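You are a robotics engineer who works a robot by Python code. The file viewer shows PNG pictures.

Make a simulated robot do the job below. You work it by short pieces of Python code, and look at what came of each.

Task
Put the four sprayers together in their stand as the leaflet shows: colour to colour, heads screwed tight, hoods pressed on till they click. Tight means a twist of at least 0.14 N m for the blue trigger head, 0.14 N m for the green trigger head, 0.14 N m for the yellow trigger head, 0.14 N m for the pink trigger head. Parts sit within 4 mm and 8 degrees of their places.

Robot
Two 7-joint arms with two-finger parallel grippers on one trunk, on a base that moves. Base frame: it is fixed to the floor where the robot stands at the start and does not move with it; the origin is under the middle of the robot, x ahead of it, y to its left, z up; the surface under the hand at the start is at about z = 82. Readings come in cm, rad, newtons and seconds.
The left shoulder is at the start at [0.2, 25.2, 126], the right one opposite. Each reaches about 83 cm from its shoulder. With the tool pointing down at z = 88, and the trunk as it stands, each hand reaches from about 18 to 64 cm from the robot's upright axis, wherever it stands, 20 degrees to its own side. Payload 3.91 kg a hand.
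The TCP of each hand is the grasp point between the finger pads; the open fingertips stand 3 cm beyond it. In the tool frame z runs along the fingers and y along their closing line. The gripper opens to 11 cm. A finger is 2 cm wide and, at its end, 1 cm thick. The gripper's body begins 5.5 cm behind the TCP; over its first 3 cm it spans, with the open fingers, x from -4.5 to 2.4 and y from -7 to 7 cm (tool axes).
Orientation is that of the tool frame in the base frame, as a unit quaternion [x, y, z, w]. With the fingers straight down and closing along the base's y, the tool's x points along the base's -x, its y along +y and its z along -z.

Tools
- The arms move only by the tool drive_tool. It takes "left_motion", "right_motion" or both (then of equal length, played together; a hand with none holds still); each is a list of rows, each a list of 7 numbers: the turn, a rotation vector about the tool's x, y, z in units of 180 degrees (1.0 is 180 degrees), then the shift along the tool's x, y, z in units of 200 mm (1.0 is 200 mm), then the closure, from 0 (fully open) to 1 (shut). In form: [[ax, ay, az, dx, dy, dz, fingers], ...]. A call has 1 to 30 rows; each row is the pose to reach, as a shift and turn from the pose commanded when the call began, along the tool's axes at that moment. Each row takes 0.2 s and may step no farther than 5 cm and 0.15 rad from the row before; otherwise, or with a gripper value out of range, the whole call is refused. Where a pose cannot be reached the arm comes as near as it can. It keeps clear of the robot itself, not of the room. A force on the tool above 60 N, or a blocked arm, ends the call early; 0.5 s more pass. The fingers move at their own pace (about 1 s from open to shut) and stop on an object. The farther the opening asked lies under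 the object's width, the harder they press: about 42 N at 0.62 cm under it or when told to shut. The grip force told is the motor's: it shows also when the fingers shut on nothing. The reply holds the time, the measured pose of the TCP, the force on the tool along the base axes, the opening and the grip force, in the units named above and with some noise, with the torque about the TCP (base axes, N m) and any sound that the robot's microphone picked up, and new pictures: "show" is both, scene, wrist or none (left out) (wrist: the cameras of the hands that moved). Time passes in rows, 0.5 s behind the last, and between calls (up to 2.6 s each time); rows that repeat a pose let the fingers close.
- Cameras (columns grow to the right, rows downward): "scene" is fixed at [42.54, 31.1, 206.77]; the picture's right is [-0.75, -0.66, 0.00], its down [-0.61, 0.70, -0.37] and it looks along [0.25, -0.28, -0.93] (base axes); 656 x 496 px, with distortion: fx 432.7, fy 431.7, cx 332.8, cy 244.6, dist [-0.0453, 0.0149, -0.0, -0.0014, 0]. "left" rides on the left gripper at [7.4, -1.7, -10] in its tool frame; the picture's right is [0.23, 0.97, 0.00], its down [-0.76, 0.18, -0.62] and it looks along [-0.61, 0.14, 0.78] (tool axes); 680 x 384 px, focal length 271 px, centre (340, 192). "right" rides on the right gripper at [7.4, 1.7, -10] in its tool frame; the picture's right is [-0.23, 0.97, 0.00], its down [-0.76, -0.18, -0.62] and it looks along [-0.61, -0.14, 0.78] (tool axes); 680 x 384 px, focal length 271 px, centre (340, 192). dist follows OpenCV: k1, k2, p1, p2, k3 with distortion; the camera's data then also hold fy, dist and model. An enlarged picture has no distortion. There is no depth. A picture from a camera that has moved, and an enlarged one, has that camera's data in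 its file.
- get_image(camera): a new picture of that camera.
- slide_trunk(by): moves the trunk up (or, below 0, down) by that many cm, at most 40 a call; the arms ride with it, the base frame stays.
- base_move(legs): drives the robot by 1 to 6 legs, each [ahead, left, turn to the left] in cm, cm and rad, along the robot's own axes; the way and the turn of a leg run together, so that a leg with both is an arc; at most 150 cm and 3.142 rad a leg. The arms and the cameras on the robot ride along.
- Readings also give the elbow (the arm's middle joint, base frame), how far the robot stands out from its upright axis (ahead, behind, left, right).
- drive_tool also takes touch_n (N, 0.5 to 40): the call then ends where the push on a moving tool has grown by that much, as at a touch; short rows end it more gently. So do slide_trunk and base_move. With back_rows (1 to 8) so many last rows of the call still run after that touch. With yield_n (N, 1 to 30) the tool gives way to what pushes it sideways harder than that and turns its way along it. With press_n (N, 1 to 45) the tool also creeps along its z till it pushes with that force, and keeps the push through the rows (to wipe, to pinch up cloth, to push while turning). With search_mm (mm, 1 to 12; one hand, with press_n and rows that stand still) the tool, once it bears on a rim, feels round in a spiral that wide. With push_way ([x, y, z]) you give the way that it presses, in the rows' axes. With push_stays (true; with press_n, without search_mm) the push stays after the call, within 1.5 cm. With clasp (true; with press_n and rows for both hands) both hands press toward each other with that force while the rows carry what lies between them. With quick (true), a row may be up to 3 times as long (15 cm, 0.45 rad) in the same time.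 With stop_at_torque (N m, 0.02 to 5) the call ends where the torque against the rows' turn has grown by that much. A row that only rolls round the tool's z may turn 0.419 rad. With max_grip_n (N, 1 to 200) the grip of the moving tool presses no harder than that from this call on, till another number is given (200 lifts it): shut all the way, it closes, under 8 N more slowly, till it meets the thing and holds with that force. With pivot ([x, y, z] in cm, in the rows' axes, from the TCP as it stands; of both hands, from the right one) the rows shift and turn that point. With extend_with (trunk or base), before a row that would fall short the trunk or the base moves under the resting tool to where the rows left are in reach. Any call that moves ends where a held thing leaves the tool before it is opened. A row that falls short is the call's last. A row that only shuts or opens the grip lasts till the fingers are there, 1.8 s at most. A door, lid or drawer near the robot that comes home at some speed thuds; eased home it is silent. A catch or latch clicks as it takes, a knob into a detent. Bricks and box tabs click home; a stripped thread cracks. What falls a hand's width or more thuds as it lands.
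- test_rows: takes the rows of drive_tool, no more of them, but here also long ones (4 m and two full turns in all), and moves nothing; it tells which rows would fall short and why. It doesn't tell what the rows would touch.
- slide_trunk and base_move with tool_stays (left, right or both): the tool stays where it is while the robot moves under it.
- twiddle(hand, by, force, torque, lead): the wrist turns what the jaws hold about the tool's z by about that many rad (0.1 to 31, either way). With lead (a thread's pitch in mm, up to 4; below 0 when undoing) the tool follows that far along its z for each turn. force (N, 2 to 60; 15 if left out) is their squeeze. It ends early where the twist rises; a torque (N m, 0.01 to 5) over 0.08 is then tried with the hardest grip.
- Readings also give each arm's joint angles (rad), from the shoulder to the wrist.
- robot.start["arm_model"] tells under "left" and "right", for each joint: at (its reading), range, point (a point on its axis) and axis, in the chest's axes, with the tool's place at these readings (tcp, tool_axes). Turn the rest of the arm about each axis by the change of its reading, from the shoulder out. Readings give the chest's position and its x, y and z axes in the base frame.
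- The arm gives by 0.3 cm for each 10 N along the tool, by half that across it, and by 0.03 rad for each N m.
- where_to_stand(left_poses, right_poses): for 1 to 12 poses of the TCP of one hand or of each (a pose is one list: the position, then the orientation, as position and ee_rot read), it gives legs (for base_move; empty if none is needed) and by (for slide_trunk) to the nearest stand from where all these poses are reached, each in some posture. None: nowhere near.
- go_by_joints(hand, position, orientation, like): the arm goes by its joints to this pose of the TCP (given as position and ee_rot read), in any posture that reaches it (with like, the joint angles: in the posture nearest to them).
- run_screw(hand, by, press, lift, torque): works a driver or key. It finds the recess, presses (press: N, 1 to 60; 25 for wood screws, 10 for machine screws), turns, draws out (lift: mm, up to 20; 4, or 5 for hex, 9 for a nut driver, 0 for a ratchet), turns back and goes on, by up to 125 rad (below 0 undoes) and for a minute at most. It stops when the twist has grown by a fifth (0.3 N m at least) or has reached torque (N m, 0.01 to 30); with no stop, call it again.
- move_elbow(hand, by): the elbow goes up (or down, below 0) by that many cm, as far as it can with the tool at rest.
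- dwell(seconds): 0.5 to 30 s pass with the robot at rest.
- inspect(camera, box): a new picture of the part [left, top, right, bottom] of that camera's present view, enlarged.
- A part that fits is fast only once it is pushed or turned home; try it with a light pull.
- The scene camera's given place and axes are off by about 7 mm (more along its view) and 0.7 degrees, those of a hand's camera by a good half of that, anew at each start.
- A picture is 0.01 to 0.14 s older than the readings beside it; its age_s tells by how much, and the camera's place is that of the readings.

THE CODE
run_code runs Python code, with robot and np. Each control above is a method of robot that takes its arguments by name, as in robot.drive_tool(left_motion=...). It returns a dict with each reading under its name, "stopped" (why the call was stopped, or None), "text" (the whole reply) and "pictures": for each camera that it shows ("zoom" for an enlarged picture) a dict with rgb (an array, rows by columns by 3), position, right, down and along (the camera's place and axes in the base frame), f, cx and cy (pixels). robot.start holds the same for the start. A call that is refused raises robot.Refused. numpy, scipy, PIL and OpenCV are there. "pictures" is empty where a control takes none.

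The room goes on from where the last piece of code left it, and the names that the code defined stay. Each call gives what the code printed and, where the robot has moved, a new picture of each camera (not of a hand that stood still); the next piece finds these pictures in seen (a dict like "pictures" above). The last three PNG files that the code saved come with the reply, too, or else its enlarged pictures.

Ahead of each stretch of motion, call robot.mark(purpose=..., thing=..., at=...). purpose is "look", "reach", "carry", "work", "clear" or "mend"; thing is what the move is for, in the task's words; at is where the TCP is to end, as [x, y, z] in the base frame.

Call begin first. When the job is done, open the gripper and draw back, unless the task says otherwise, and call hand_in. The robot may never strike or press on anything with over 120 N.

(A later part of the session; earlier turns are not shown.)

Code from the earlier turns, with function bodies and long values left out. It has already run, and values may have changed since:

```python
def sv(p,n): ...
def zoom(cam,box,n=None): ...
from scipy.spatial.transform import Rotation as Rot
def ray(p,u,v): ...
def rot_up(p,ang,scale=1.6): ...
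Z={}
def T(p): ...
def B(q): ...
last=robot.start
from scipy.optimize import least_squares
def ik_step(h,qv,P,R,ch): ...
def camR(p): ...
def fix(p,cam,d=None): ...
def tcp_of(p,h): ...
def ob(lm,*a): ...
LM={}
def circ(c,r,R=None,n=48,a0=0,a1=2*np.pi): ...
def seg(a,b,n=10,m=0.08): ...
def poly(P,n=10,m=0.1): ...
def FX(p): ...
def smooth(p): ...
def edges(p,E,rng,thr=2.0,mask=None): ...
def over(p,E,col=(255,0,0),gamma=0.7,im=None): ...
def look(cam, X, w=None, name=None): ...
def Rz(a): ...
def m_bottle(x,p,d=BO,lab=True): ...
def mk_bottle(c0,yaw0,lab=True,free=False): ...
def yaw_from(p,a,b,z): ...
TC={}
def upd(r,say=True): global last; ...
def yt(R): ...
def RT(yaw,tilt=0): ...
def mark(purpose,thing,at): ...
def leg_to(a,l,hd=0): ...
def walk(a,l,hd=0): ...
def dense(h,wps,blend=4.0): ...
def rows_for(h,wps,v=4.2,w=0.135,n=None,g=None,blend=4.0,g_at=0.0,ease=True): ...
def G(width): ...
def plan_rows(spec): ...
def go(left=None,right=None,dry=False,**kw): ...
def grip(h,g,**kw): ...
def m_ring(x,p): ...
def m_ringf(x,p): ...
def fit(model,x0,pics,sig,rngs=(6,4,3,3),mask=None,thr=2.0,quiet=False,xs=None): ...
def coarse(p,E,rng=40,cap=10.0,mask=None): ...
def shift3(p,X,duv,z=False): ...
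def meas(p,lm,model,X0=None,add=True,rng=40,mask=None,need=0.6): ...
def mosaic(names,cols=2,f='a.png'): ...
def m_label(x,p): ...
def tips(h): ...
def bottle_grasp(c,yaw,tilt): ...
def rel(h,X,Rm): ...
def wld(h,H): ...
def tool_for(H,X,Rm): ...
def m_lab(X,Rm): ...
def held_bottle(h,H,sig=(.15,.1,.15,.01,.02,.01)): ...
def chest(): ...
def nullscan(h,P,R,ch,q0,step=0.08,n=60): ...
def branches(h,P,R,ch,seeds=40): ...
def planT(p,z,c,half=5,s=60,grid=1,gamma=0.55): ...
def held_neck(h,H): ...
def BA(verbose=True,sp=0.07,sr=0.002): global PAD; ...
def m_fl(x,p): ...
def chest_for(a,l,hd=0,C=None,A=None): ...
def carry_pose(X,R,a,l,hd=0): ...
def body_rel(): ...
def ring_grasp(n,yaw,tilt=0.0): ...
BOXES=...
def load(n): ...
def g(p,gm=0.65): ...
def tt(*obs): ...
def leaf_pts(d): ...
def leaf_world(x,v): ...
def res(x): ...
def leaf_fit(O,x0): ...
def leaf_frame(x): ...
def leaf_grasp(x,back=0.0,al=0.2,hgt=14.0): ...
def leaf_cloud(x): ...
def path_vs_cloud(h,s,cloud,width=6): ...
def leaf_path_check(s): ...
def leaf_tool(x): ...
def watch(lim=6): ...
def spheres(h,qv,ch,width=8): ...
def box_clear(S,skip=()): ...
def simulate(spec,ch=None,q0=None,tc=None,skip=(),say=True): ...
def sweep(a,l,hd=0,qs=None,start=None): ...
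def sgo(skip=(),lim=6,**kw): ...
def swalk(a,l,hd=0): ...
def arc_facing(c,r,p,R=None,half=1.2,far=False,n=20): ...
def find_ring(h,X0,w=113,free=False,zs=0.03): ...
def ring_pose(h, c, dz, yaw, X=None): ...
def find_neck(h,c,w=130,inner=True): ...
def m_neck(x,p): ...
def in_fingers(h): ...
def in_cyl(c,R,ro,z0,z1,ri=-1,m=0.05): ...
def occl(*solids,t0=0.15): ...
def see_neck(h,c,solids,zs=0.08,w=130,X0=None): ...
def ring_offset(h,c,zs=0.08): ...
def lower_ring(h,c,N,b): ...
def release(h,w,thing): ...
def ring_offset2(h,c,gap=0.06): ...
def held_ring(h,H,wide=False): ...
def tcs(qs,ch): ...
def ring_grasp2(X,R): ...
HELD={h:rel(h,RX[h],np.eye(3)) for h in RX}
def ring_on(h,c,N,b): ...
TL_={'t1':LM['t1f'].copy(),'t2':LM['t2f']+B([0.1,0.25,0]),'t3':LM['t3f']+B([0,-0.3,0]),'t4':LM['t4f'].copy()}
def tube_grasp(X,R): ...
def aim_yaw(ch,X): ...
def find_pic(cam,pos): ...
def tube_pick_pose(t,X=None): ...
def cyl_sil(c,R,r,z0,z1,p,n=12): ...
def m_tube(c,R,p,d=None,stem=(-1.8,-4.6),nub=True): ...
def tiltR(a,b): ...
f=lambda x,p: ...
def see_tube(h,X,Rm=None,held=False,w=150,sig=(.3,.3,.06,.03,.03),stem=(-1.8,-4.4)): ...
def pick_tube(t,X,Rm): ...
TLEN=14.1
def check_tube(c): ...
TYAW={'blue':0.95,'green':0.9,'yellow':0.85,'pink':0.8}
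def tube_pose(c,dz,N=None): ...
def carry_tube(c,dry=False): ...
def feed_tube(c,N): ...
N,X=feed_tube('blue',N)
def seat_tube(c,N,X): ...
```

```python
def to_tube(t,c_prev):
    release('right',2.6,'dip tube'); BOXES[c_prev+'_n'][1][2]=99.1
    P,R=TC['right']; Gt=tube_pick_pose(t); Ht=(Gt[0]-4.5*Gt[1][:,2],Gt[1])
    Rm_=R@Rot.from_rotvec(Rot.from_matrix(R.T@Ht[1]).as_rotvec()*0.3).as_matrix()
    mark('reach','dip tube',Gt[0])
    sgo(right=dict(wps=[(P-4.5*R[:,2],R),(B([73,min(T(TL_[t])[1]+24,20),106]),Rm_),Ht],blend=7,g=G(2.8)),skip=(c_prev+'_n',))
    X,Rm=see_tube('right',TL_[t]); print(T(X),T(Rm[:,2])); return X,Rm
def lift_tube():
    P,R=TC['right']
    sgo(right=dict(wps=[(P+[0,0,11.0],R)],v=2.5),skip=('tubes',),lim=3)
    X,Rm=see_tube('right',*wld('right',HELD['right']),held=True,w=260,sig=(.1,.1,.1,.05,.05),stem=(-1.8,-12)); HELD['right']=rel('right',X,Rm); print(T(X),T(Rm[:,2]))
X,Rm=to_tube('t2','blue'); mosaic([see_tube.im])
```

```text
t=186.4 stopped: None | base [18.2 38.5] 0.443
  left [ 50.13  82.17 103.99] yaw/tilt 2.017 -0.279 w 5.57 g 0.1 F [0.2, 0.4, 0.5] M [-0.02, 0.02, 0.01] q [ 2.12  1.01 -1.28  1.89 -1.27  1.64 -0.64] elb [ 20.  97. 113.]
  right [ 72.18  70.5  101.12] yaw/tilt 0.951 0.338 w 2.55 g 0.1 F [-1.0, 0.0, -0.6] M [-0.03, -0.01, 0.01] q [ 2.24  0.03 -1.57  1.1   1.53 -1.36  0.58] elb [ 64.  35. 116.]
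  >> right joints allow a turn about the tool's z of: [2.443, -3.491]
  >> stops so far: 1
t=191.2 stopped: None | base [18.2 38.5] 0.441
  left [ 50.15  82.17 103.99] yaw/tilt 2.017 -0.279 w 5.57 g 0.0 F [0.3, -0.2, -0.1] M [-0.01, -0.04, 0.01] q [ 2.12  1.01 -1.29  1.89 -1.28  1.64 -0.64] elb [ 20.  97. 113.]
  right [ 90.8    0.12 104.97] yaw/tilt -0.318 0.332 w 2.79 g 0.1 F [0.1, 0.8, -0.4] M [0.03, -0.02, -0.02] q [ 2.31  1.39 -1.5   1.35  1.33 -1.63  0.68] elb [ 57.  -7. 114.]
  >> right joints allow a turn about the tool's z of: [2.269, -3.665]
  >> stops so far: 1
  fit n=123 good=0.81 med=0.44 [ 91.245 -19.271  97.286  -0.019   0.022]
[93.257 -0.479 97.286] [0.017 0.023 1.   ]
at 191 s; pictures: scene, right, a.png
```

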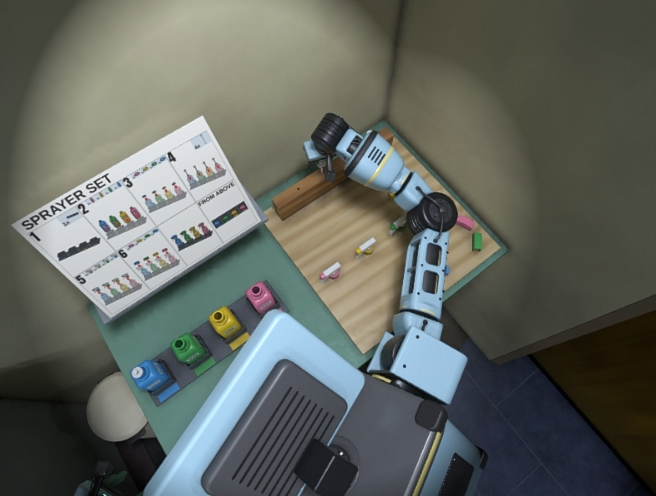

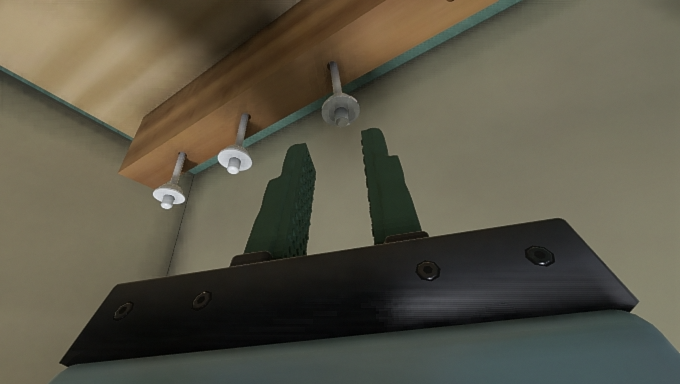

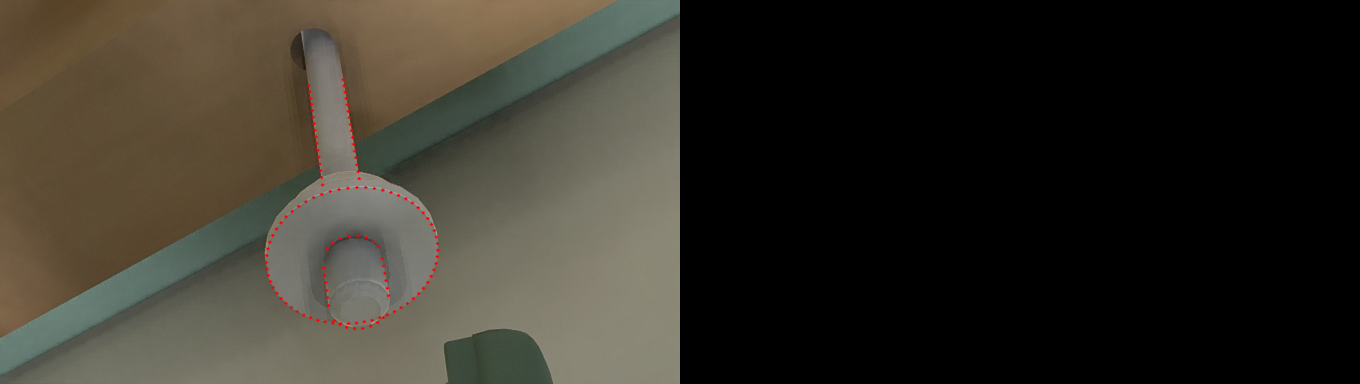

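```python
def pick_tube(t,X,Rm):
    P,R=tube_pick_pose(t,X); P=X+Rm@(P-X); R=Rm@R
    sgo(right=dict(wps=[(P,R)],v=1.2,g=G(2.4)),skip=('tubes',),touch_n=4)
    grip('right',1.0,max_grip_n=25); watch()
    if not 0.6<last['right_width']<1.0: raise Exception('grip')
    X,Rm=see_tube('right',X,Rm,held=True,w=170,sig=(.15,.15,.08,.02,.02),stem=(-1.8,-4.2)); HELD['right']=rel('right',X,Rm); print(T(X),T(Rm[:,2]))
def carry_tube(c):
    P,R=TC['right']; Hh=tube_pose(c,TLEN+1.3); l0=T(P)[1]; ax=wld('right',HELD['right'])[1][:,2]
    Rm_=R@Rot.from_rotvec(Rot.from_matrix(R.T@Hh[1]).as_rotvec()*0.8).as_matrix(); up=P+10.3*ax
    s=dict(wps=[(up,R),(up+B([-1.5,0.5,3]),R),(np.r_[B([73,min(l0+26,20),0])[:2],Hh[0][2]],Rm_),Hh],blend=8); simulate(dict(right=s),skip=('tubes',))
    # the blend at the first corner must not start before the tip is out
    s['wps'].insert(0,(P+9.3*ax,R))
    mark('carry','dip tube',tube_pose(c,0)[0]); sgo(right=s,skip=('tubes',),lim=3)
pick_tube('t2',X,Rm); carry_tube('green'); N=check_tube('green')
```

```text
t=193.6 stopped: None | base [18.2 38.5] 0.441
  left [ 50.13  82.18 103.98] yaw/tilt 2.017 -0.279 w 5.57 g 0.0 F [0.5, 0.1, 0.1] M [-0.03, 0.02, 0.02] q [ 2.12  1.01 -1.29  1.89 -1.28  1.64 -0.64] elb [ 20.  97. 113.]
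  right [ 92.71  -0.18 100.5 ] yaw/tilt -0.329 0.322 w 2.35 g 0.0 F [0.9, 0.0, -0.2] M [0.0, 0.0, -0.02] q [ 2.22  1.35 -1.52  1.27  1.32 -1.53  0.67] elb [ 58.  -6. 113.]
  >> right joints allow a turn about the tool's z of: [2.269, -3.665]
  >> stops so far: 1
t=194.8 stopped: None | base [18.2 38.5] 0.443
  left [ 50.13  82.17 103.99] yaw/tilt 2.017 -0.279 w 5.57 g 0.2 F [-0.5, 0.9, 0.0] M [-0.04, -0.04, -0.03] q [ 2.12  1.01 -1.29  1.89 -1.28  1.64 -0.64] elb [ 20.  97. 113.]
  right [ 92.7   -0.18 100.51] yaw/tilt -0.329 0.322 w 0.74 g 30.4 F [0.5, 0.4, 1.0] M [-0.01, -0.03, 0.03] q [ 2.22  1.35 -1.52  1.27  1.32 -1.53  0.67] elb [ 58.  -6. 113.]
  >> right joints allow a turn about the tool's z of: [2.269, -3.665]
  >> stops so far: 1
  fit n=58 good=0.58 med=0.50 [ 91.16  -19.232  97.214   0.002   0.004]
[93.166 -0.458 97.214] [0.022 0.022 1.   ]
OK  rows 22 arm-arm (18.0, 21) ik 0.0 joint (0.1, 'r6') | arm {'right': (7.1, 'rearwall:15', 1)} | fingers {'right': (6.3, 'rack:5', 0)} {'right': [2.45, 0.3, -1.4, 1.36, 1.67, -1.64, 0.64]}
t=199.7 stopped: None | base [18.2 38.5] 0.441
  left [ 50.13  82.15 104.01] yaw/tilt 2.017 -0.279 w 5.57 g 0.1 F [0.0, 0.0, -0.4] M [-0.03, 0.02, 0.0] q [ 2.13  1.01 -1.3   1.89 -1.27  1.64 -0.64] elb [ 20.  97. 113.]
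  right [ 71.95  58.79 116.78] yaw/tilt 0.901 0.338 w 0.74 g 30.8 F [-0.2, -0.5, -1.0] M [0.01, -0.02, 0.03] q [ 2.49  0.31 -1.46  1.36  1.71 -1.61  0.64] elb [ 65.  25. 125.]
  >> right joints allow a turn about the tool's z of: [2.618, -3.491]
  >> stops so far: 1
  fit n=49 good=0.49 med=0.34 [ 82.79   43.425 113.495  -0.006   0.001]
  fit n=90 good=0.46 med=0.20 [82.904 43.439 97.84 ]
tip [72.376 59.154 99.395] neck [72.443 59.262 97.84 ] axis [-0.003  0.005  1.   ]
at 200 s; pictures: scene, right, a.png
```

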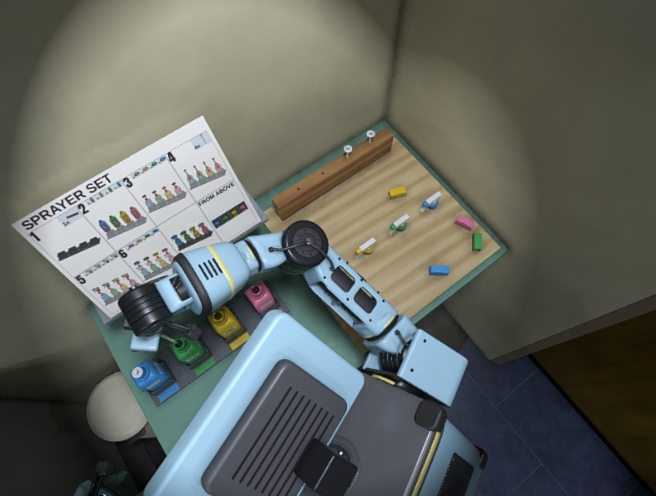

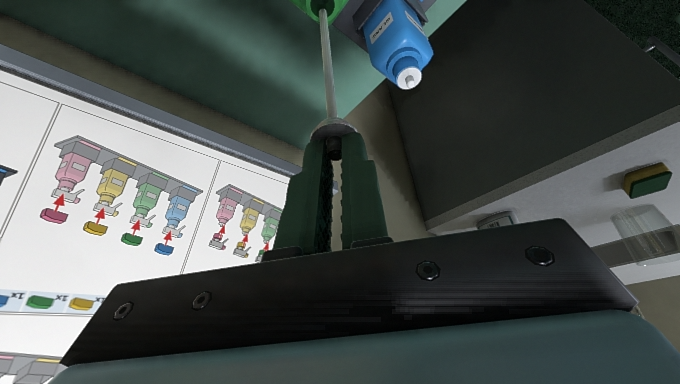

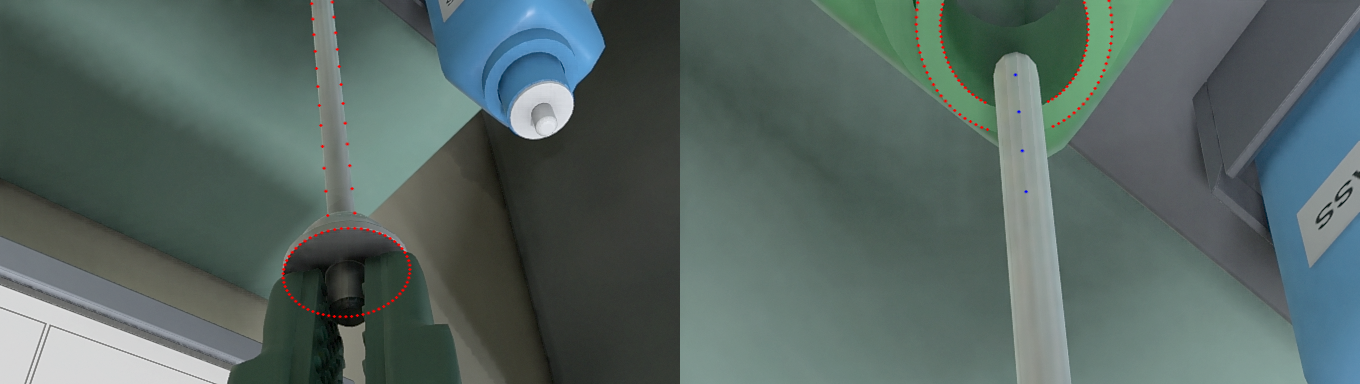

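```python
N,X=feed_tube('green',N)
assert np.hypot(*(N-X)[:2])<0.3
hh=seat_tube('green',N,X)
assert hh<0.35
X,Rm=to_tube('t3','green'); mosaic([see_tube.im],f='b.png')
```

```text
t=201.7 stopped: None | base [18.2 38.5] 0.443
  left [ 50.14  82.17 103.99] yaw/tilt 2.018 -0.279 w 5.57 g 0.1 F [-0.3, 0.7, 1.2] M [-0.01, 0.0, -0.01] q [ 2.12  1.01 -1.3   1.89 -1.27  1.63 -0.64] elb [ 20.  97. 113.]
  right [ 72.03  58.94 103.65] yaw/tilt 0.901 0.337 w 0.74 g 30.9 F [0.0, -0.7, 0.3] M [0.0, 0.02, 0.0] q [ 2.28  0.39 -1.54  1.58  1.54 -1.42  0.75] elb [ 68.  23. 118.]
  >> right joints allow a turn about the tool's z of: [2.269, -3.665]
  >> stops so far: 1
  fit n=54 good=0.41 med=0.34 [ 82.871  43.573 100.362  -0.001   0.   ]
  fit n=138 good=0.70 med=0.28 [82.861 43.456 97.796]
flange [ 72.385  59.386 100.362] neck [72.399 59.269 97.796] offset [ 0.014 -0.117 -2.566]
t=203.6 stopped: stopped in row 5 (right hand): the force on the tool changed by as much as was asked; the commanded pose now lies on the row's line, as far along as the tool got | base [18.2 38.5] 0.443
  left [ 50.12  82.17 103.98] yaw/tilt 2.017 -0.279 w 5.57 g 0.1 F [0.1, -0.6, -0.2] M [0.02, 0.0, -0.01] q [ 2.13  1.01 -1.3   1.89 -1.27  1.64 -0.64] elb [ 20.  97. 113.]
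  right [ 71.98  58.91 101.13] yaw/tilt 0.901 0.338 w 0.74 g 30.1 F [0.9, -0.1, 0.2] M [0.0, -0.01, -0.03] q [ 2.27  0.4  -1.58  1.61  1.52 -1.37  0.77] elb [ 68.  23. 117.]
  >> right joints allow a turn about the tool's z of: [2.269, -3.665]
  >> stops so far: 1
  >> stopped in row 5 (right hand): the force on the tool changed by as much as was asked; the commanded pose now lies on the row's line, as far along as the tool got
flange top over neck top 0.04589097326335434
t=204.2 stopped: None | base [18.2 38.5] 0.443
  left [ 50.13  82.17 103.99] yaw/tilt 2.017 -0.279 w 5.57 g 0.0 F [0.5, -0.4, -0.6] M [-0.05, 0.01, -0.04] q [ 2.13  1.01 -1.3   1.89 -1.27  1.64 -0.64] elb [ 20.  97. 113.]
  right [ 71.83  58.76 101.06] yaw/tilt 0.901 0.338 w 2.55 g 0.1 F [0.9, 0.3, 0.1] M [-0.01, 0.01, -0.02] q [ 2.27  0.4  -1.58  1.61  1.52 -1.37  0.78] elb [ 68.  23. 117.]
  >> right joints allow a turn about the tool's z of: [2.269, -3.665]
  >> stops so far: 1
t=208.9 stopped: None | base [18.2 38.5] 0.443
  left [ 50.13  82.17 103.99] yaw/tilt 2.017 -0.279 w 5.57 g 0.1 F [-0.6, -0.6, -0.9] M [-0.02, 0.02, -0.04] q [ 2.12  1.01 -1.29  1.89 -1.27  1.64 -0.64] elb [ 20.  97. 113.]
  right [ 91.25  -8.94 104.94] yaw/tilt -0.461 0.332 w 2.81 g 0.0 F [0.9, 0.2, -0.1] M [0.0, -0.01, -0.04] q [ 2.32  1.41 -1.47  1.11  1.27 -1.62  0.55] elb [ 56.  -7. 114.]
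  >> right joints allow a turn about the tool's z of: [2.443, -3.491]
  >> stops so far: 1
  fit n=122 good=0.80 med=0.42 [ 88.802 -28.371  97.291   0.014  -0.028]
[92.698 -9.886 97.291] [-0.024 -0.019  1.   ]
at 209 s; pictures: scene, right, a.png, b.png
```

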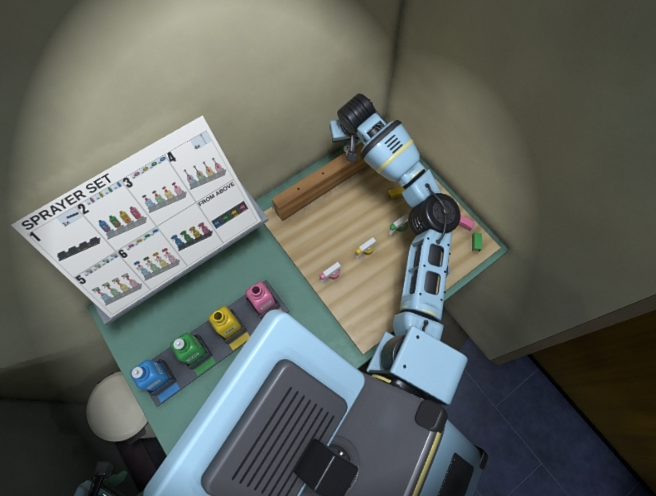

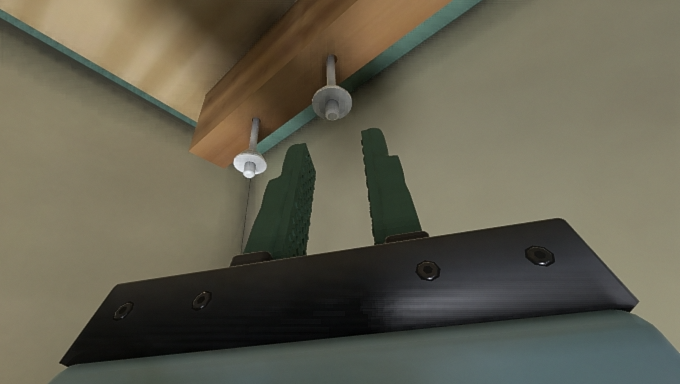

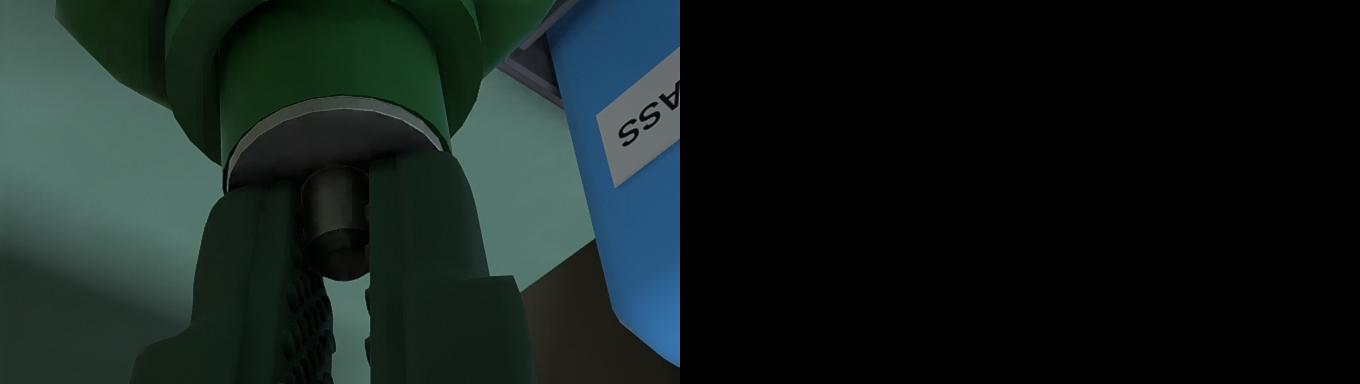

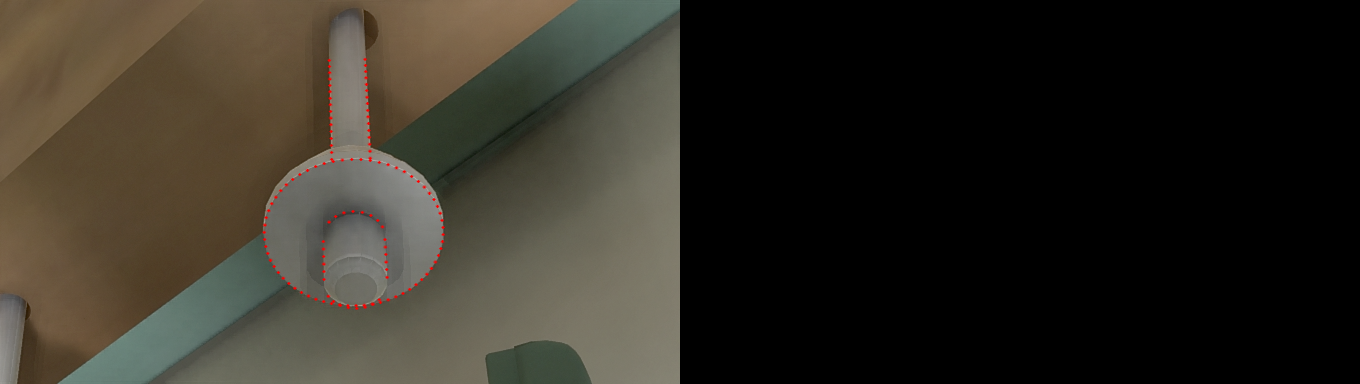

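```python
def carry_tube(c):
    P,R=TC['right']; Hh=tube_pose(c,TLEN+1.3); l0=T(P)[1]; ax=wld('right',HELD['right'])[1][:,2]; rv=Rot.from_matrix(R.T@Hh[1]).as_rotvec(); up=P+10.3*ax
    Rf=lambda f:R@Rot.from_rotvec(rv*f).as_matrix()
    s=dict(wps=[(P+9.3*ax,R),(up,R),(up+B([-2,1,2]),Rf(0.05)),(np.r_[B([76,min(l0+22,14),0])[:2],Hh[0][2]-2.0],Rf(0.85)),Hh],blend=8); simulate(dict(right=s),skip=('tubes',))
    mark('carry','dip tube',tube_pose(c,0)[0]); sgo(right=s,skip=('tubes',),lim=3)
pick_tube('t3',X,Rm); carry_tube('yellow'); N=check_tube('yellow')
```

```text
t=211.4 stopped: None | base [18.2 38.5] 0.443
  left [ 50.11  82.16 104.  ] yaw/tilt 2.017 -0.279 w 5.57 g 0.1 F [-0.3, -0.6, 0.0] M [-0.02, -0.03, 0.0] q [ 2.12  1.01 -1.29  1.89 -1.27  1.64 -0.64] elb [ 20.  97. 113.]
  right [ 92.17  -9.74 100.56] yaw/tilt -0.466 0.342 w 2.38 g 0.0 F [-0.1, -0.5, -0.1] M [-0.02, 0.05, 0.01] q [ 2.21  1.43 -1.49  1.09  1.33 -1.47  0.56] elb [ 56.  -7. 112.]
  >> right joints allow a turn about the tool's z of: [2.443, -3.491]
  >> stops so far: 1
t=212.7 stopped: None | base [18.2 38.5] 0.443
  left [ 50.14  82.17 103.99] yaw/tilt 2.017 -0.279 w 5.57 g 0.0 F [-0.4, 0.0, 0.3] M [-0.01, 0.0, -0.01] q [ 2.12  1.01 -1.29  1.89 -1.27  1.64 -0.64] elb [ 20.  97. 113.]
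  right [ 92.17  -9.75 100.56] yaw/tilt -0.466 0.342 w 0.8 g 29.8 F [0.7, 0.0, -0.8] M [0.02, 0.01, -0.02] q [ 2.21  1.43 -1.48  1.09  1.33 -1.47  0.56] elb [ 56.  -7. 112.]
  >> right joints allow a turn about the tool's z of: [2.443, -3.491]
  >> stops so far: 1
  fit n=58 good=0.59 med=0.48 [ 88.77  -28.382  97.3     0.004   0.001]
[92.669 -9.903 97.3  ] [-0.022 -0.023  0.999]
OK  rows 22 arm-arm (27.5, 21) ik 0.0 joint (0.14, 'r6') | arm {'right': (7.4, 'rearwall:15', 0)} | fingers {'right': (6.4, 'rack:2', 0)} {'right': [2.46, 0.64, -1.37, 1.69, 1.73, -1.69, 0.7]}
t=217.4 stopped: None | base [18.2 38.5] 0.441
  left [ 50.13  82.17 103.99] yaw/tilt 2.017 -0.279 w 5.57 g 0.0 F [-0.3, 0.2, -0.1] M [-0.02, -0.01, 0.01] q [ 2.12  1.01 -1.28  1.89 -1.27  1.65 -0.64] elb [ 21.  97. 113.]
  right [ 72.06  47.42 116.73] yaw/tilt 0.850 0.329 w 0.8 g 29.7 F [0.4, 0.4, 0.5] M [0.01, 0.0, 0.01] q [ 2.53  0.64 -1.45  1.69  1.78 -1.65  0.69] elb [ 65.  14. 124.]
  >> right joints allow a turn about the tool's z of: [2.269, -3.665]
  >> stops so far: 1
  fit n=50 good=0.47 med=0.32 [ 80.532  32.185 113.459   0.009   0.006]
  fit n=94 good=0.46 med=0.22 [80.631 32.162 97.844]
tip [72.297 47.801 99.36 ] neck [72.491 47.757 97.844] axis [ 0.007 -0.003  1.   ]
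at 217 s; pictures: scene, right, a.png
```

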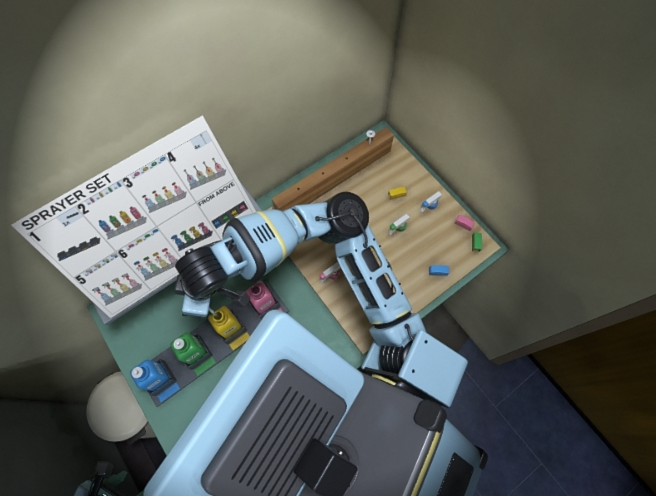

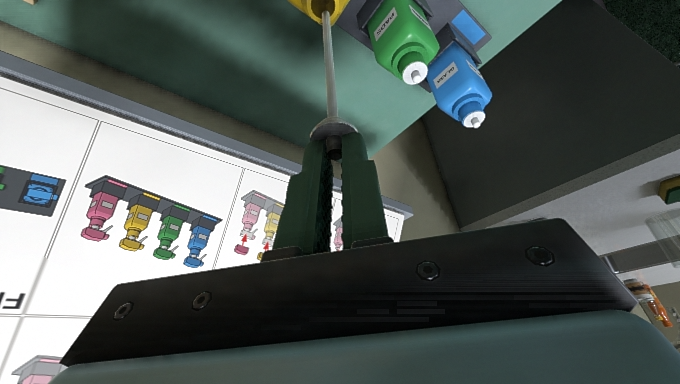

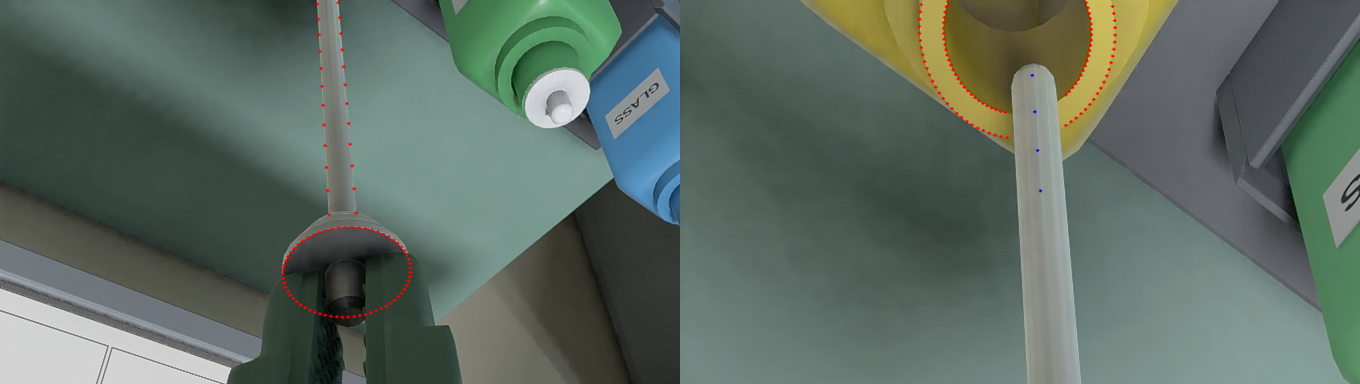

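```python
p=zoom('right',[0,160,240,295]); rot_up(p,193,1.8).save('c.png')
N,X=feed_tube('yellow',N)
assert np.hypot(*(N-X)[:2])<0.3
hh=seat_tube('yellow',N,X)
assert hh<0.35
X,Rm=to_tube('t4','yellow'); mosaic([see_tube.im],f='b.png')
```

```text
t=219.4 stopped: None | base [18.2 38.5] 0.443
  left [ 50.13  82.17 103.99] yaw/tilt 2.017 -0.279 w 5.57 g 0.1 F [-0.3, -0.4, 0.9] M [-0.01, 0.02, -0.01] q [ 2.13  1.01 -1.28  1.89 -1.27  1.65 -0.64] elb [ 20.  97. 113.]
  right [ 72.2   47.31 103.45] yaw/tilt 0.849 0.329 w 0.8 g 29.6 F [0.8, -0.3, -0.2] M [0.0, 0.01, -0.01] q [ 2.33  0.72 -1.55  1.91  1.57 -1.45  0.79] elb [ 67.  12. 117.]
  >> right joints allow a turn about the tool's z of: [2.094, -3.665]
  >> stops so far: 1
  fit n=59 good=0.55 med=0.58 [ 80.641  32.049 100.187   0.001   0.001]
  fit n=136 good=0.52 med=0.54 [80.595 32.043 97.775]
flange [ 72.524  47.649 100.187] neck [72.48  47.633 97.775] offset [-0.044 -0.016 -2.412]
t=221.2 stopped: stopped in row 5 (right hand): the force on the tool changed by as much as was asked; the commanded pose now lies on the row's line, as far along as the tool got | base [18.2 38.5] 0.443
  left [ 50.12  82.17 103.98] yaw/tilt 2.018 -0.279 w 5.57 g 0.1 F [0.3, -0.4, 0.0] M [-0.03, -0.02, -0.05] q [ 2.12  1.01 -1.28  1.89 -1.27  1.65 -0.64] elb [ 20.  97. 113.]
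  right [ 72.    47.43 101.28] yaw/tilt 0.848 0.334 w 0.8 g 30.0 F [0.0, 0.0, 0.8] M [0.0, 0.0, 0.01] q [ 2.3   0.73 -1.59  1.94  1.53 -1.4   0.81] elb [ 68.  12. 116.]
  >> right joints allow a turn about the tool's z of: [2.094, -3.665]
  >> stops so far: 1
  >> stopped in row 5 (right hand): the force on the tool changed by as much as was asked; the commanded pose now lies on the row's line, as far along as the tool got
flange top over neck top 0.24064195100933716
t=221.8 stopped: None | base [18.2 38.5] 0.443
  left [ 50.13  82.17 103.99] yaw/tilt 2.018 -0.279 w 5.57 g 0.1 F [0.3, 0.4, 0.4] M [-0.02, 0.01, 0.0] q [ 2.12  1.01 -1.28  1.89 -1.27  1.65 -0.64] elb [ 20.  97. 113.]
  right [ 71.99  47.44 101.27] yaw/tilt 0.848 0.333 w 2.57 g 0.0 F [0.8, -0.5, -0.2] M [0.04, 0.0, 0.0] q [ 2.3   0.73 -1.59  1.94  1.52 -1.4   0.81] elb [ 68.  12. 116.]
  >> right joints allow a turn about the tool's z of: [2.094, -3.665]
  >> stops so far: 1
t=226.5 stopped: None | base [18.2 38.5] 0.441
  left [ 50.12  82.17 103.99] yaw/tilt 2.018 -0.279 w 5.57 g 0.0 F [0.7, 0.2, 0.3] M [0.01, -0.01, 0.01] q [ 2.12  1.01 -1.28  1.89 -1.27  1.64 -0.64] elb [ 20.  97. 113.]
  right [ 91.22 -17.9  104.7 ] yaw/tilt -0.579 0.327 w 2.78 g 0.0 F [0.9, 0.7, -0.1] M [-0.02, -0.02, -0.01] q [ 2.37  1.35 -1.47  0.74  1.2  -1.57  0.36] elb [ 58.  -6. 114.]
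  >> right joints allow a turn about the tool's z of: [2.618, -3.316]
  >> stops so far: 1
  fit n=124 good=0.80 med=0.32 [ 87.005 -37.224  97.273   0.004   0.006]
[ 92.723 -18.919  97.273] [ 0.006 -0.003  1.   ]
at 226 s; pictures: scene, right, c.png, a.png, b.png
```

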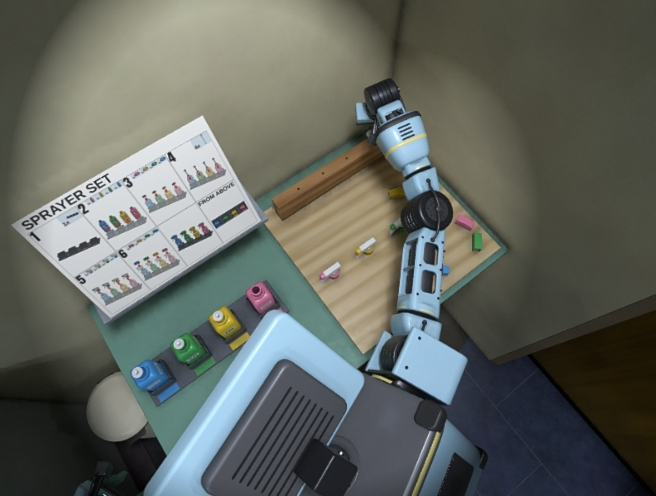

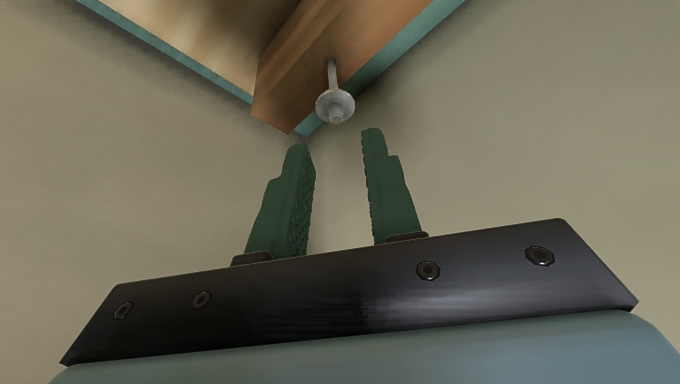

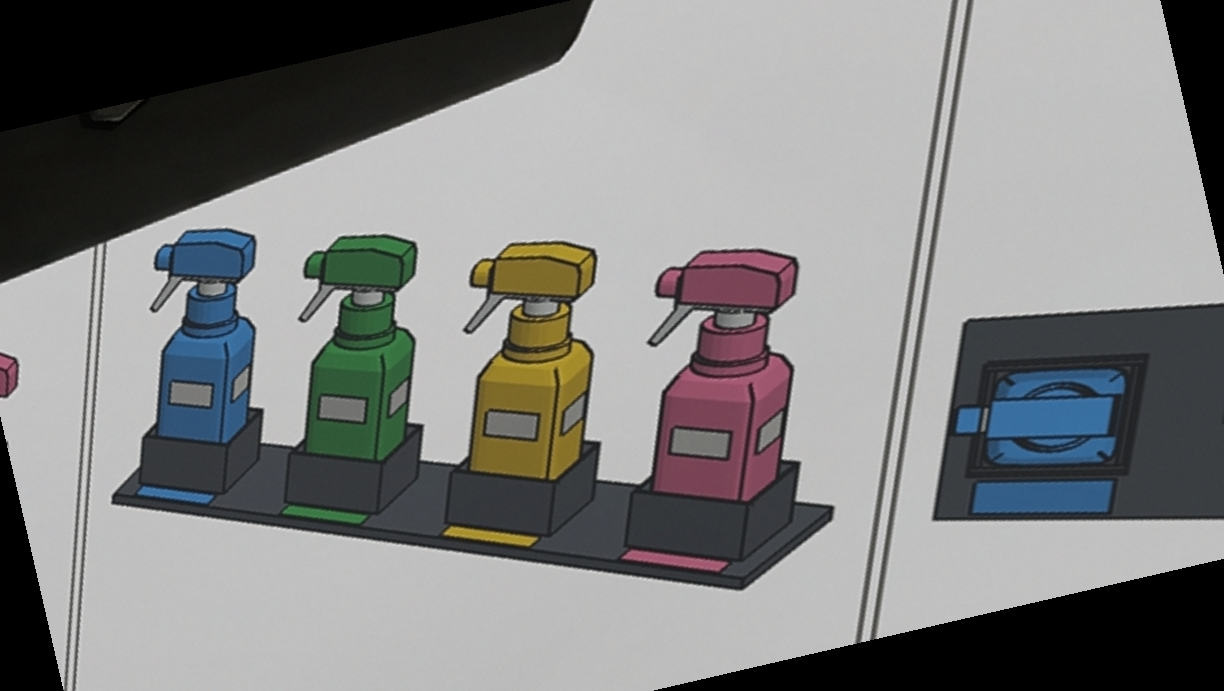

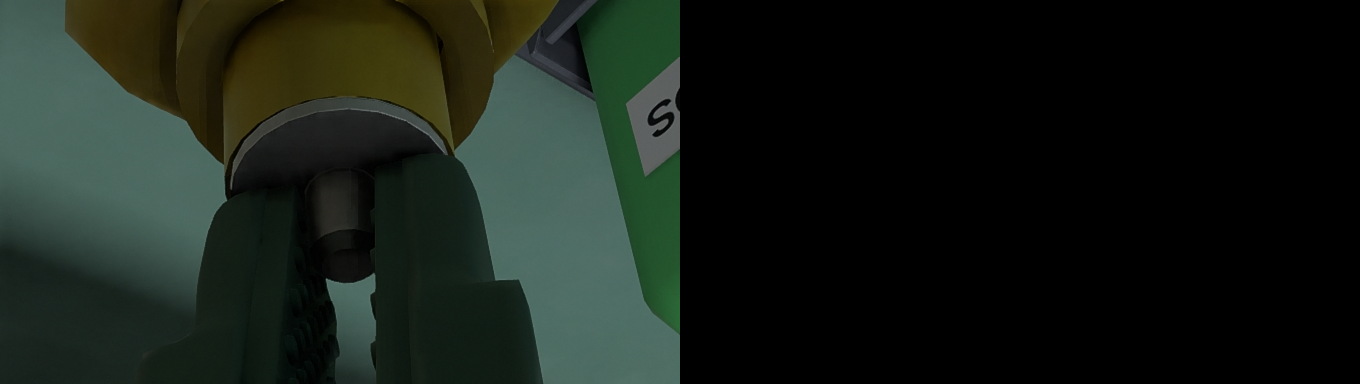

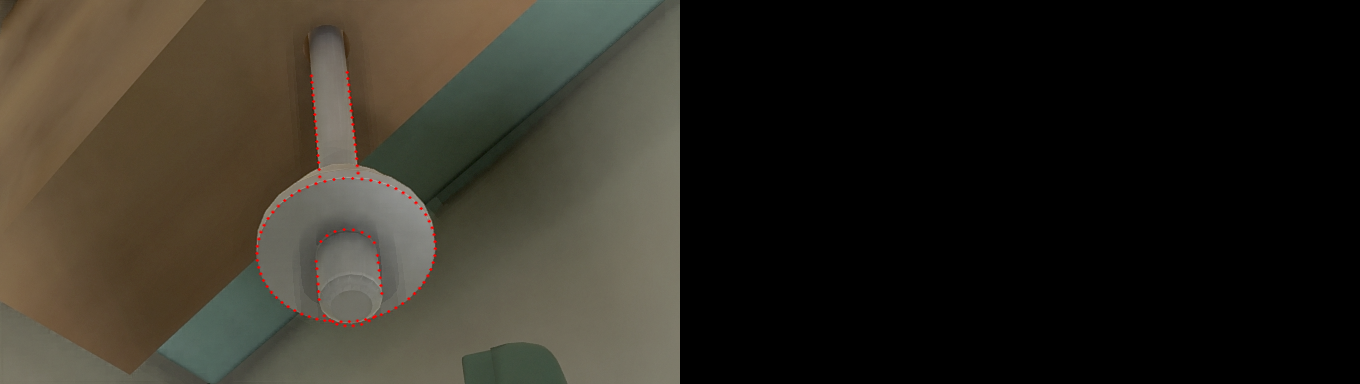

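```python
pick_tube('t4',X,Rm); carry_tube('pink'); N=check_tube('pink')
```

```text
t=228.7 stopped: None | base [18.2 38.5] 0.443
  left [ 50.14  82.16 103.99] yaw/tilt 2.018 -0.279 w 5.57 g 0.0 F [0.2, 0.2, -0.1] M [-0.01, 0.05, 0.0] q [ 2.12  1.01 -1.28  1.89 -1.27  1.64 -0.64] elb [ 20.  97. 113.]
  right [ 92.19 -18.6  100.64] yaw/tilt -0.580 0.328 w 2.38 g 0.1 F [0.9, 0.0, 0.4] M [0.02, 0.01, -0.01] q [ 2.25  1.33 -1.47  0.66  1.27 -1.46  0.33] elb [ 58.  -5. 113.]
  >> right joints allow a turn about the tool's z of: [2.618, -3.316]
  >> stops so far: 1
t=229.6 stopped: None | base [18.2 38.5] 0.443
  left [ 50.13  82.17 103.99] yaw/tilt 2.017 -0.279 w 5.57 g 0.1 F [-0.2, -0.3, -1.0] M [-0.01, 0.02, 0.01] q [ 2.12  1.01 -1.28  1.89 -1.27  1.64 -0.64] elb [ 20.  97. 113.]
  right [ 92.21 -18.62 100.82] yaw/tilt -0.578 0.330 w 0.73 g 28.5 F [-0.3, -0.8, -0.3] M [0.01, 0.01, 0.0] q [ 2.25  1.33 -1.47  0.66  1.27 -1.46  0.33] elb [ 58.  -5. 113.]
  >> right joints allow a turn about the tool's z of: [2.618, -3.316]
  >> stops so far: 1
  fit n=57 good=0.59 med=0.17 [ 87.016 -37.29   97.344   0.003  -0.002]
[ 92.747 -18.981  97.344] [ 0.005 -0.006  1.   ]
OK  rows 22 arm-arm (37.7, 21) ik 0.0 joint (0.06, 'r6') | arm {'right': (6.6, 'rearwall:15', 0)} | fingers {'right': (6.6, 'rack:2', 0)} {'right': [2.57, 0.96, -1.42, 1.9, 1.83, -1.71, 0.65]}
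t=234.5 stopped: None | base [18.2 38.5] 0.441
  left [ 50.15  82.17 103.99] yaw/tilt 2.017 -0.279 w 5.57 g 0.1 F [0.4, 0.4, -0.7] M [0.03, 0.02, 0.01] q [ 2.12  1.01 -1.28  1.89 -1.27  1.65 -0.64] elb [ 20.  97. 113.]
  right [ 72.14  36.25 116.84] yaw/tilt 0.793 0.338 w 0.77 g 29.4 F [0.0, -0.5, 0.3] M [0.01, -0.01, 0.01] q [ 2.56  0.95 -1.42  1.9   1.82 -1.72  0.66] elb [ 63.   4. 121.]
  >> right joints allow a turn about the tool's z of: [2.443, -3.665]
  >> stops so far: 1
  fit n=49 good=0.44 med=0.28 [ 78.553  21.318 113.381  -0.002  -0.003]
  fit n=69 good=0.35 med=0.18 [78.23  20.981 97.846]
tip [72.71  36.701 99.281] neck [72.394 36.322 97.846] axis [-0.005  0.001  1.   ]
at 235 s; pictures: scene, right, a.png
```

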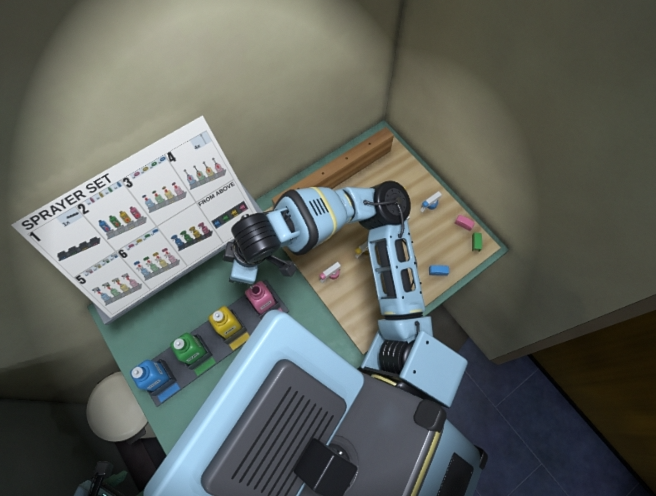

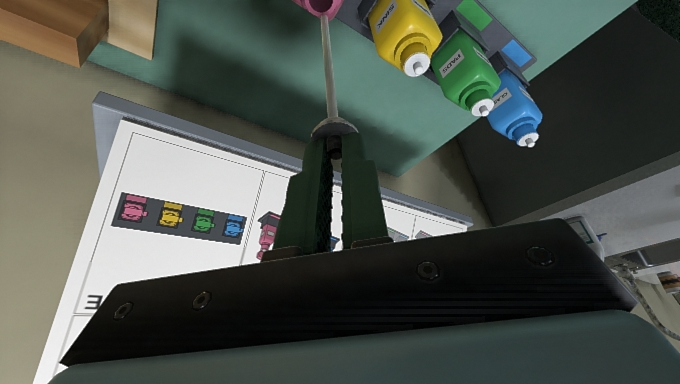

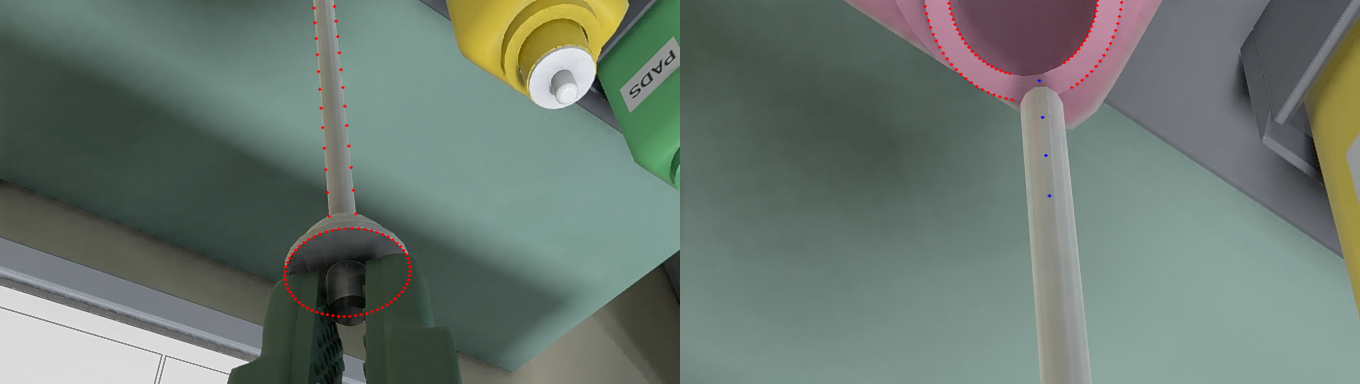

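```python
X,Rm=wld('right',HELD['right']); p=Z['_']; o,d=ray(FX(p),362,101)
s=least_squares(lambda t:[np.linalg.norm(o+d*t[0]-X)-TLEN],[26]); tip=o+d*s.x[0]; print(T(tip))
n=(X-tip)/TLEN; HELD['right']=rel('right',X,Rot.from_rotvec(np.cross(Rm[:,2],n)).as_matrix()@Rm)
N,X=feed_tube('pink',N)
assert np.hypot(*(N-X)[:2])<0.3
hh=seat_tube('pink',N,X)
```

```text
[72.914 36.867 99.285]
t=236.4 stopped: None | base [18.2 38.5] 0.443
  left [ 50.13  82.17 103.99] yaw/tilt 2.018 -0.279 w 5.57 g 0.1 F [-0.1, -0.2, 0.2] M [0.0, 0.0, 0.0] q [ 2.13  1.01 -1.28  1.89 -1.27  1.65 -0.64] elb [ 20.  97. 113.]
  right [ 71.92  35.69 103.65] yaw/tilt 0.802 0.322 w 0.77 g 30.1 F [0.0, -0.9, -1.0] M [0.01, 0.02, 0.01] q [ 2.34  1.08 -1.52  2.12  1.62 -1.49  0.7 ] elb [ 63.   1. 116.]
  >> right joints allow a turn about the tool's z of: [2.269, -3.665]
  >> stops so far: 1
  fit n=54 good=0.52 med=0.35 [ 78.162  20.81  100.19   -0.      0.   ]
  fit n=130 good=0.66 med=0.26 [78.185 20.9   97.807]
flange [ 72.361  36.141 100.19 ] neck [72.366 36.234 97.807] offset [ 0.005  0.093 -2.383]
t=238.2 stopped: stopped in row 5 (right hand): the force on the tool changed by as much as was asked; the commanded pose now lies on the row's line, as far along as the tool got | base [18.2 38.5] 0.441
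  left [ 50.12  82.17 103.98] yaw/tilt 2.017 -0.279 w 5.57 g 0.1 F [0.0, 0.1, 0.0] M [-0.01, -0.03, 0.02] q [ 2.13  1.01 -1.28  1.89 -1.27  1.65 -0.64] elb [ 20.  97. 113.]
  right [ 72.02  35.82 101.35] yaw/tilt 0.803 0.321 w 0.77 g 29.8 F [0.0, -0.4, 0.3] M [-0.01, 0.04, 0.02] q [ 2.3   1.09 -1.54  2.14  1.57 -1.46  0.72] elb [ 63.   1. 115.]
  >> right joints allow a turn about the tool's z of: [2.269, -3.665]
  >> stops so far: 1
  >> stopped in row 5 (right hand): the force on the tool changed by as much as was asked; the commanded pose now lies on the row's line, as far along as the tool got
flange top over neck top 0.08659555157609589
at 238 s; pictures: scene, right, a.png
```

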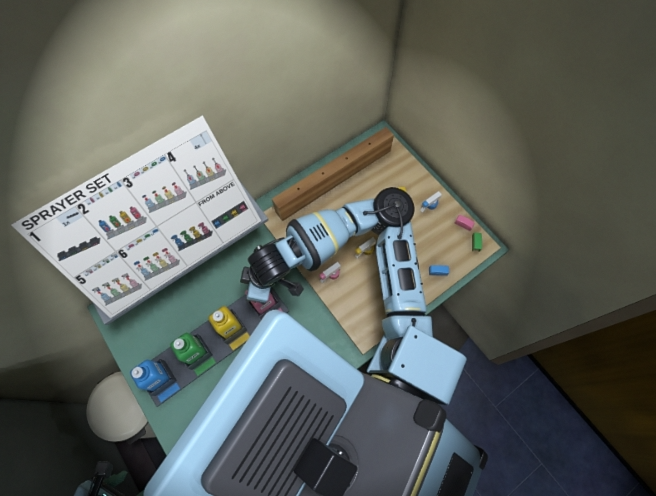

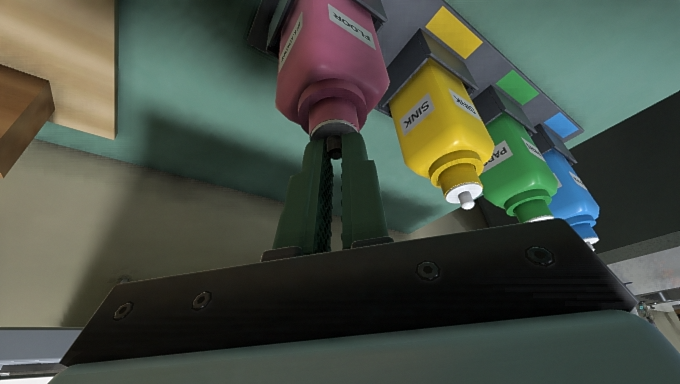

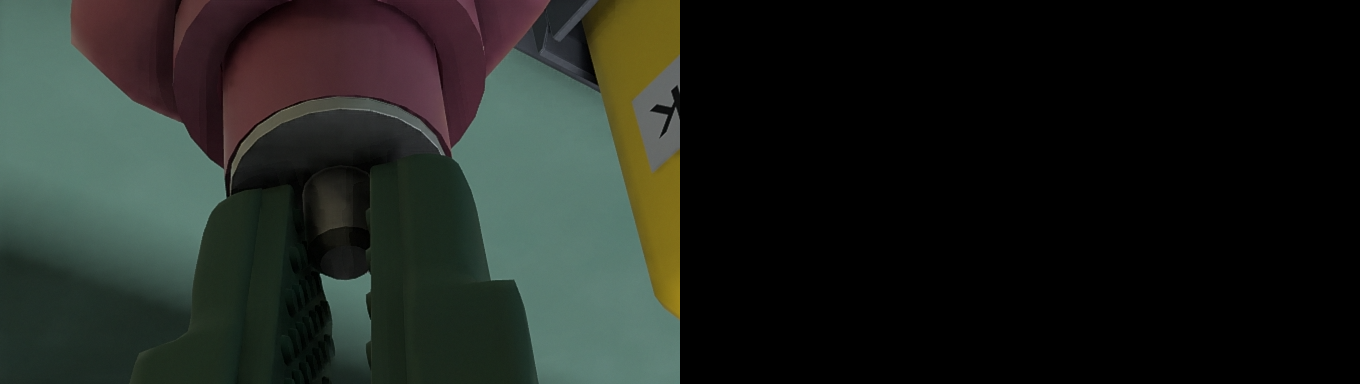

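```python
import inspect as _i
import os
p0=dict(robot.get_image(camera='scene')['pictures']['scene'],cam='scene')
a=look('scene',B([67.3,14.5,87]),70); b=look('scene',B([67.3,1.5,87]),70); c=look('scene',B([67.3,-11,87]),70); d=look('scene',B([67.3,-24,87]),70)
mosaic([a,b,c,d],2,'a.png'); sv(p0,'b.png')
e=look('scene',B([90,46,120]),300); sv(e,'c.png')
```

```text
at 238 s; pictures: a.png, b.png, c.png
```

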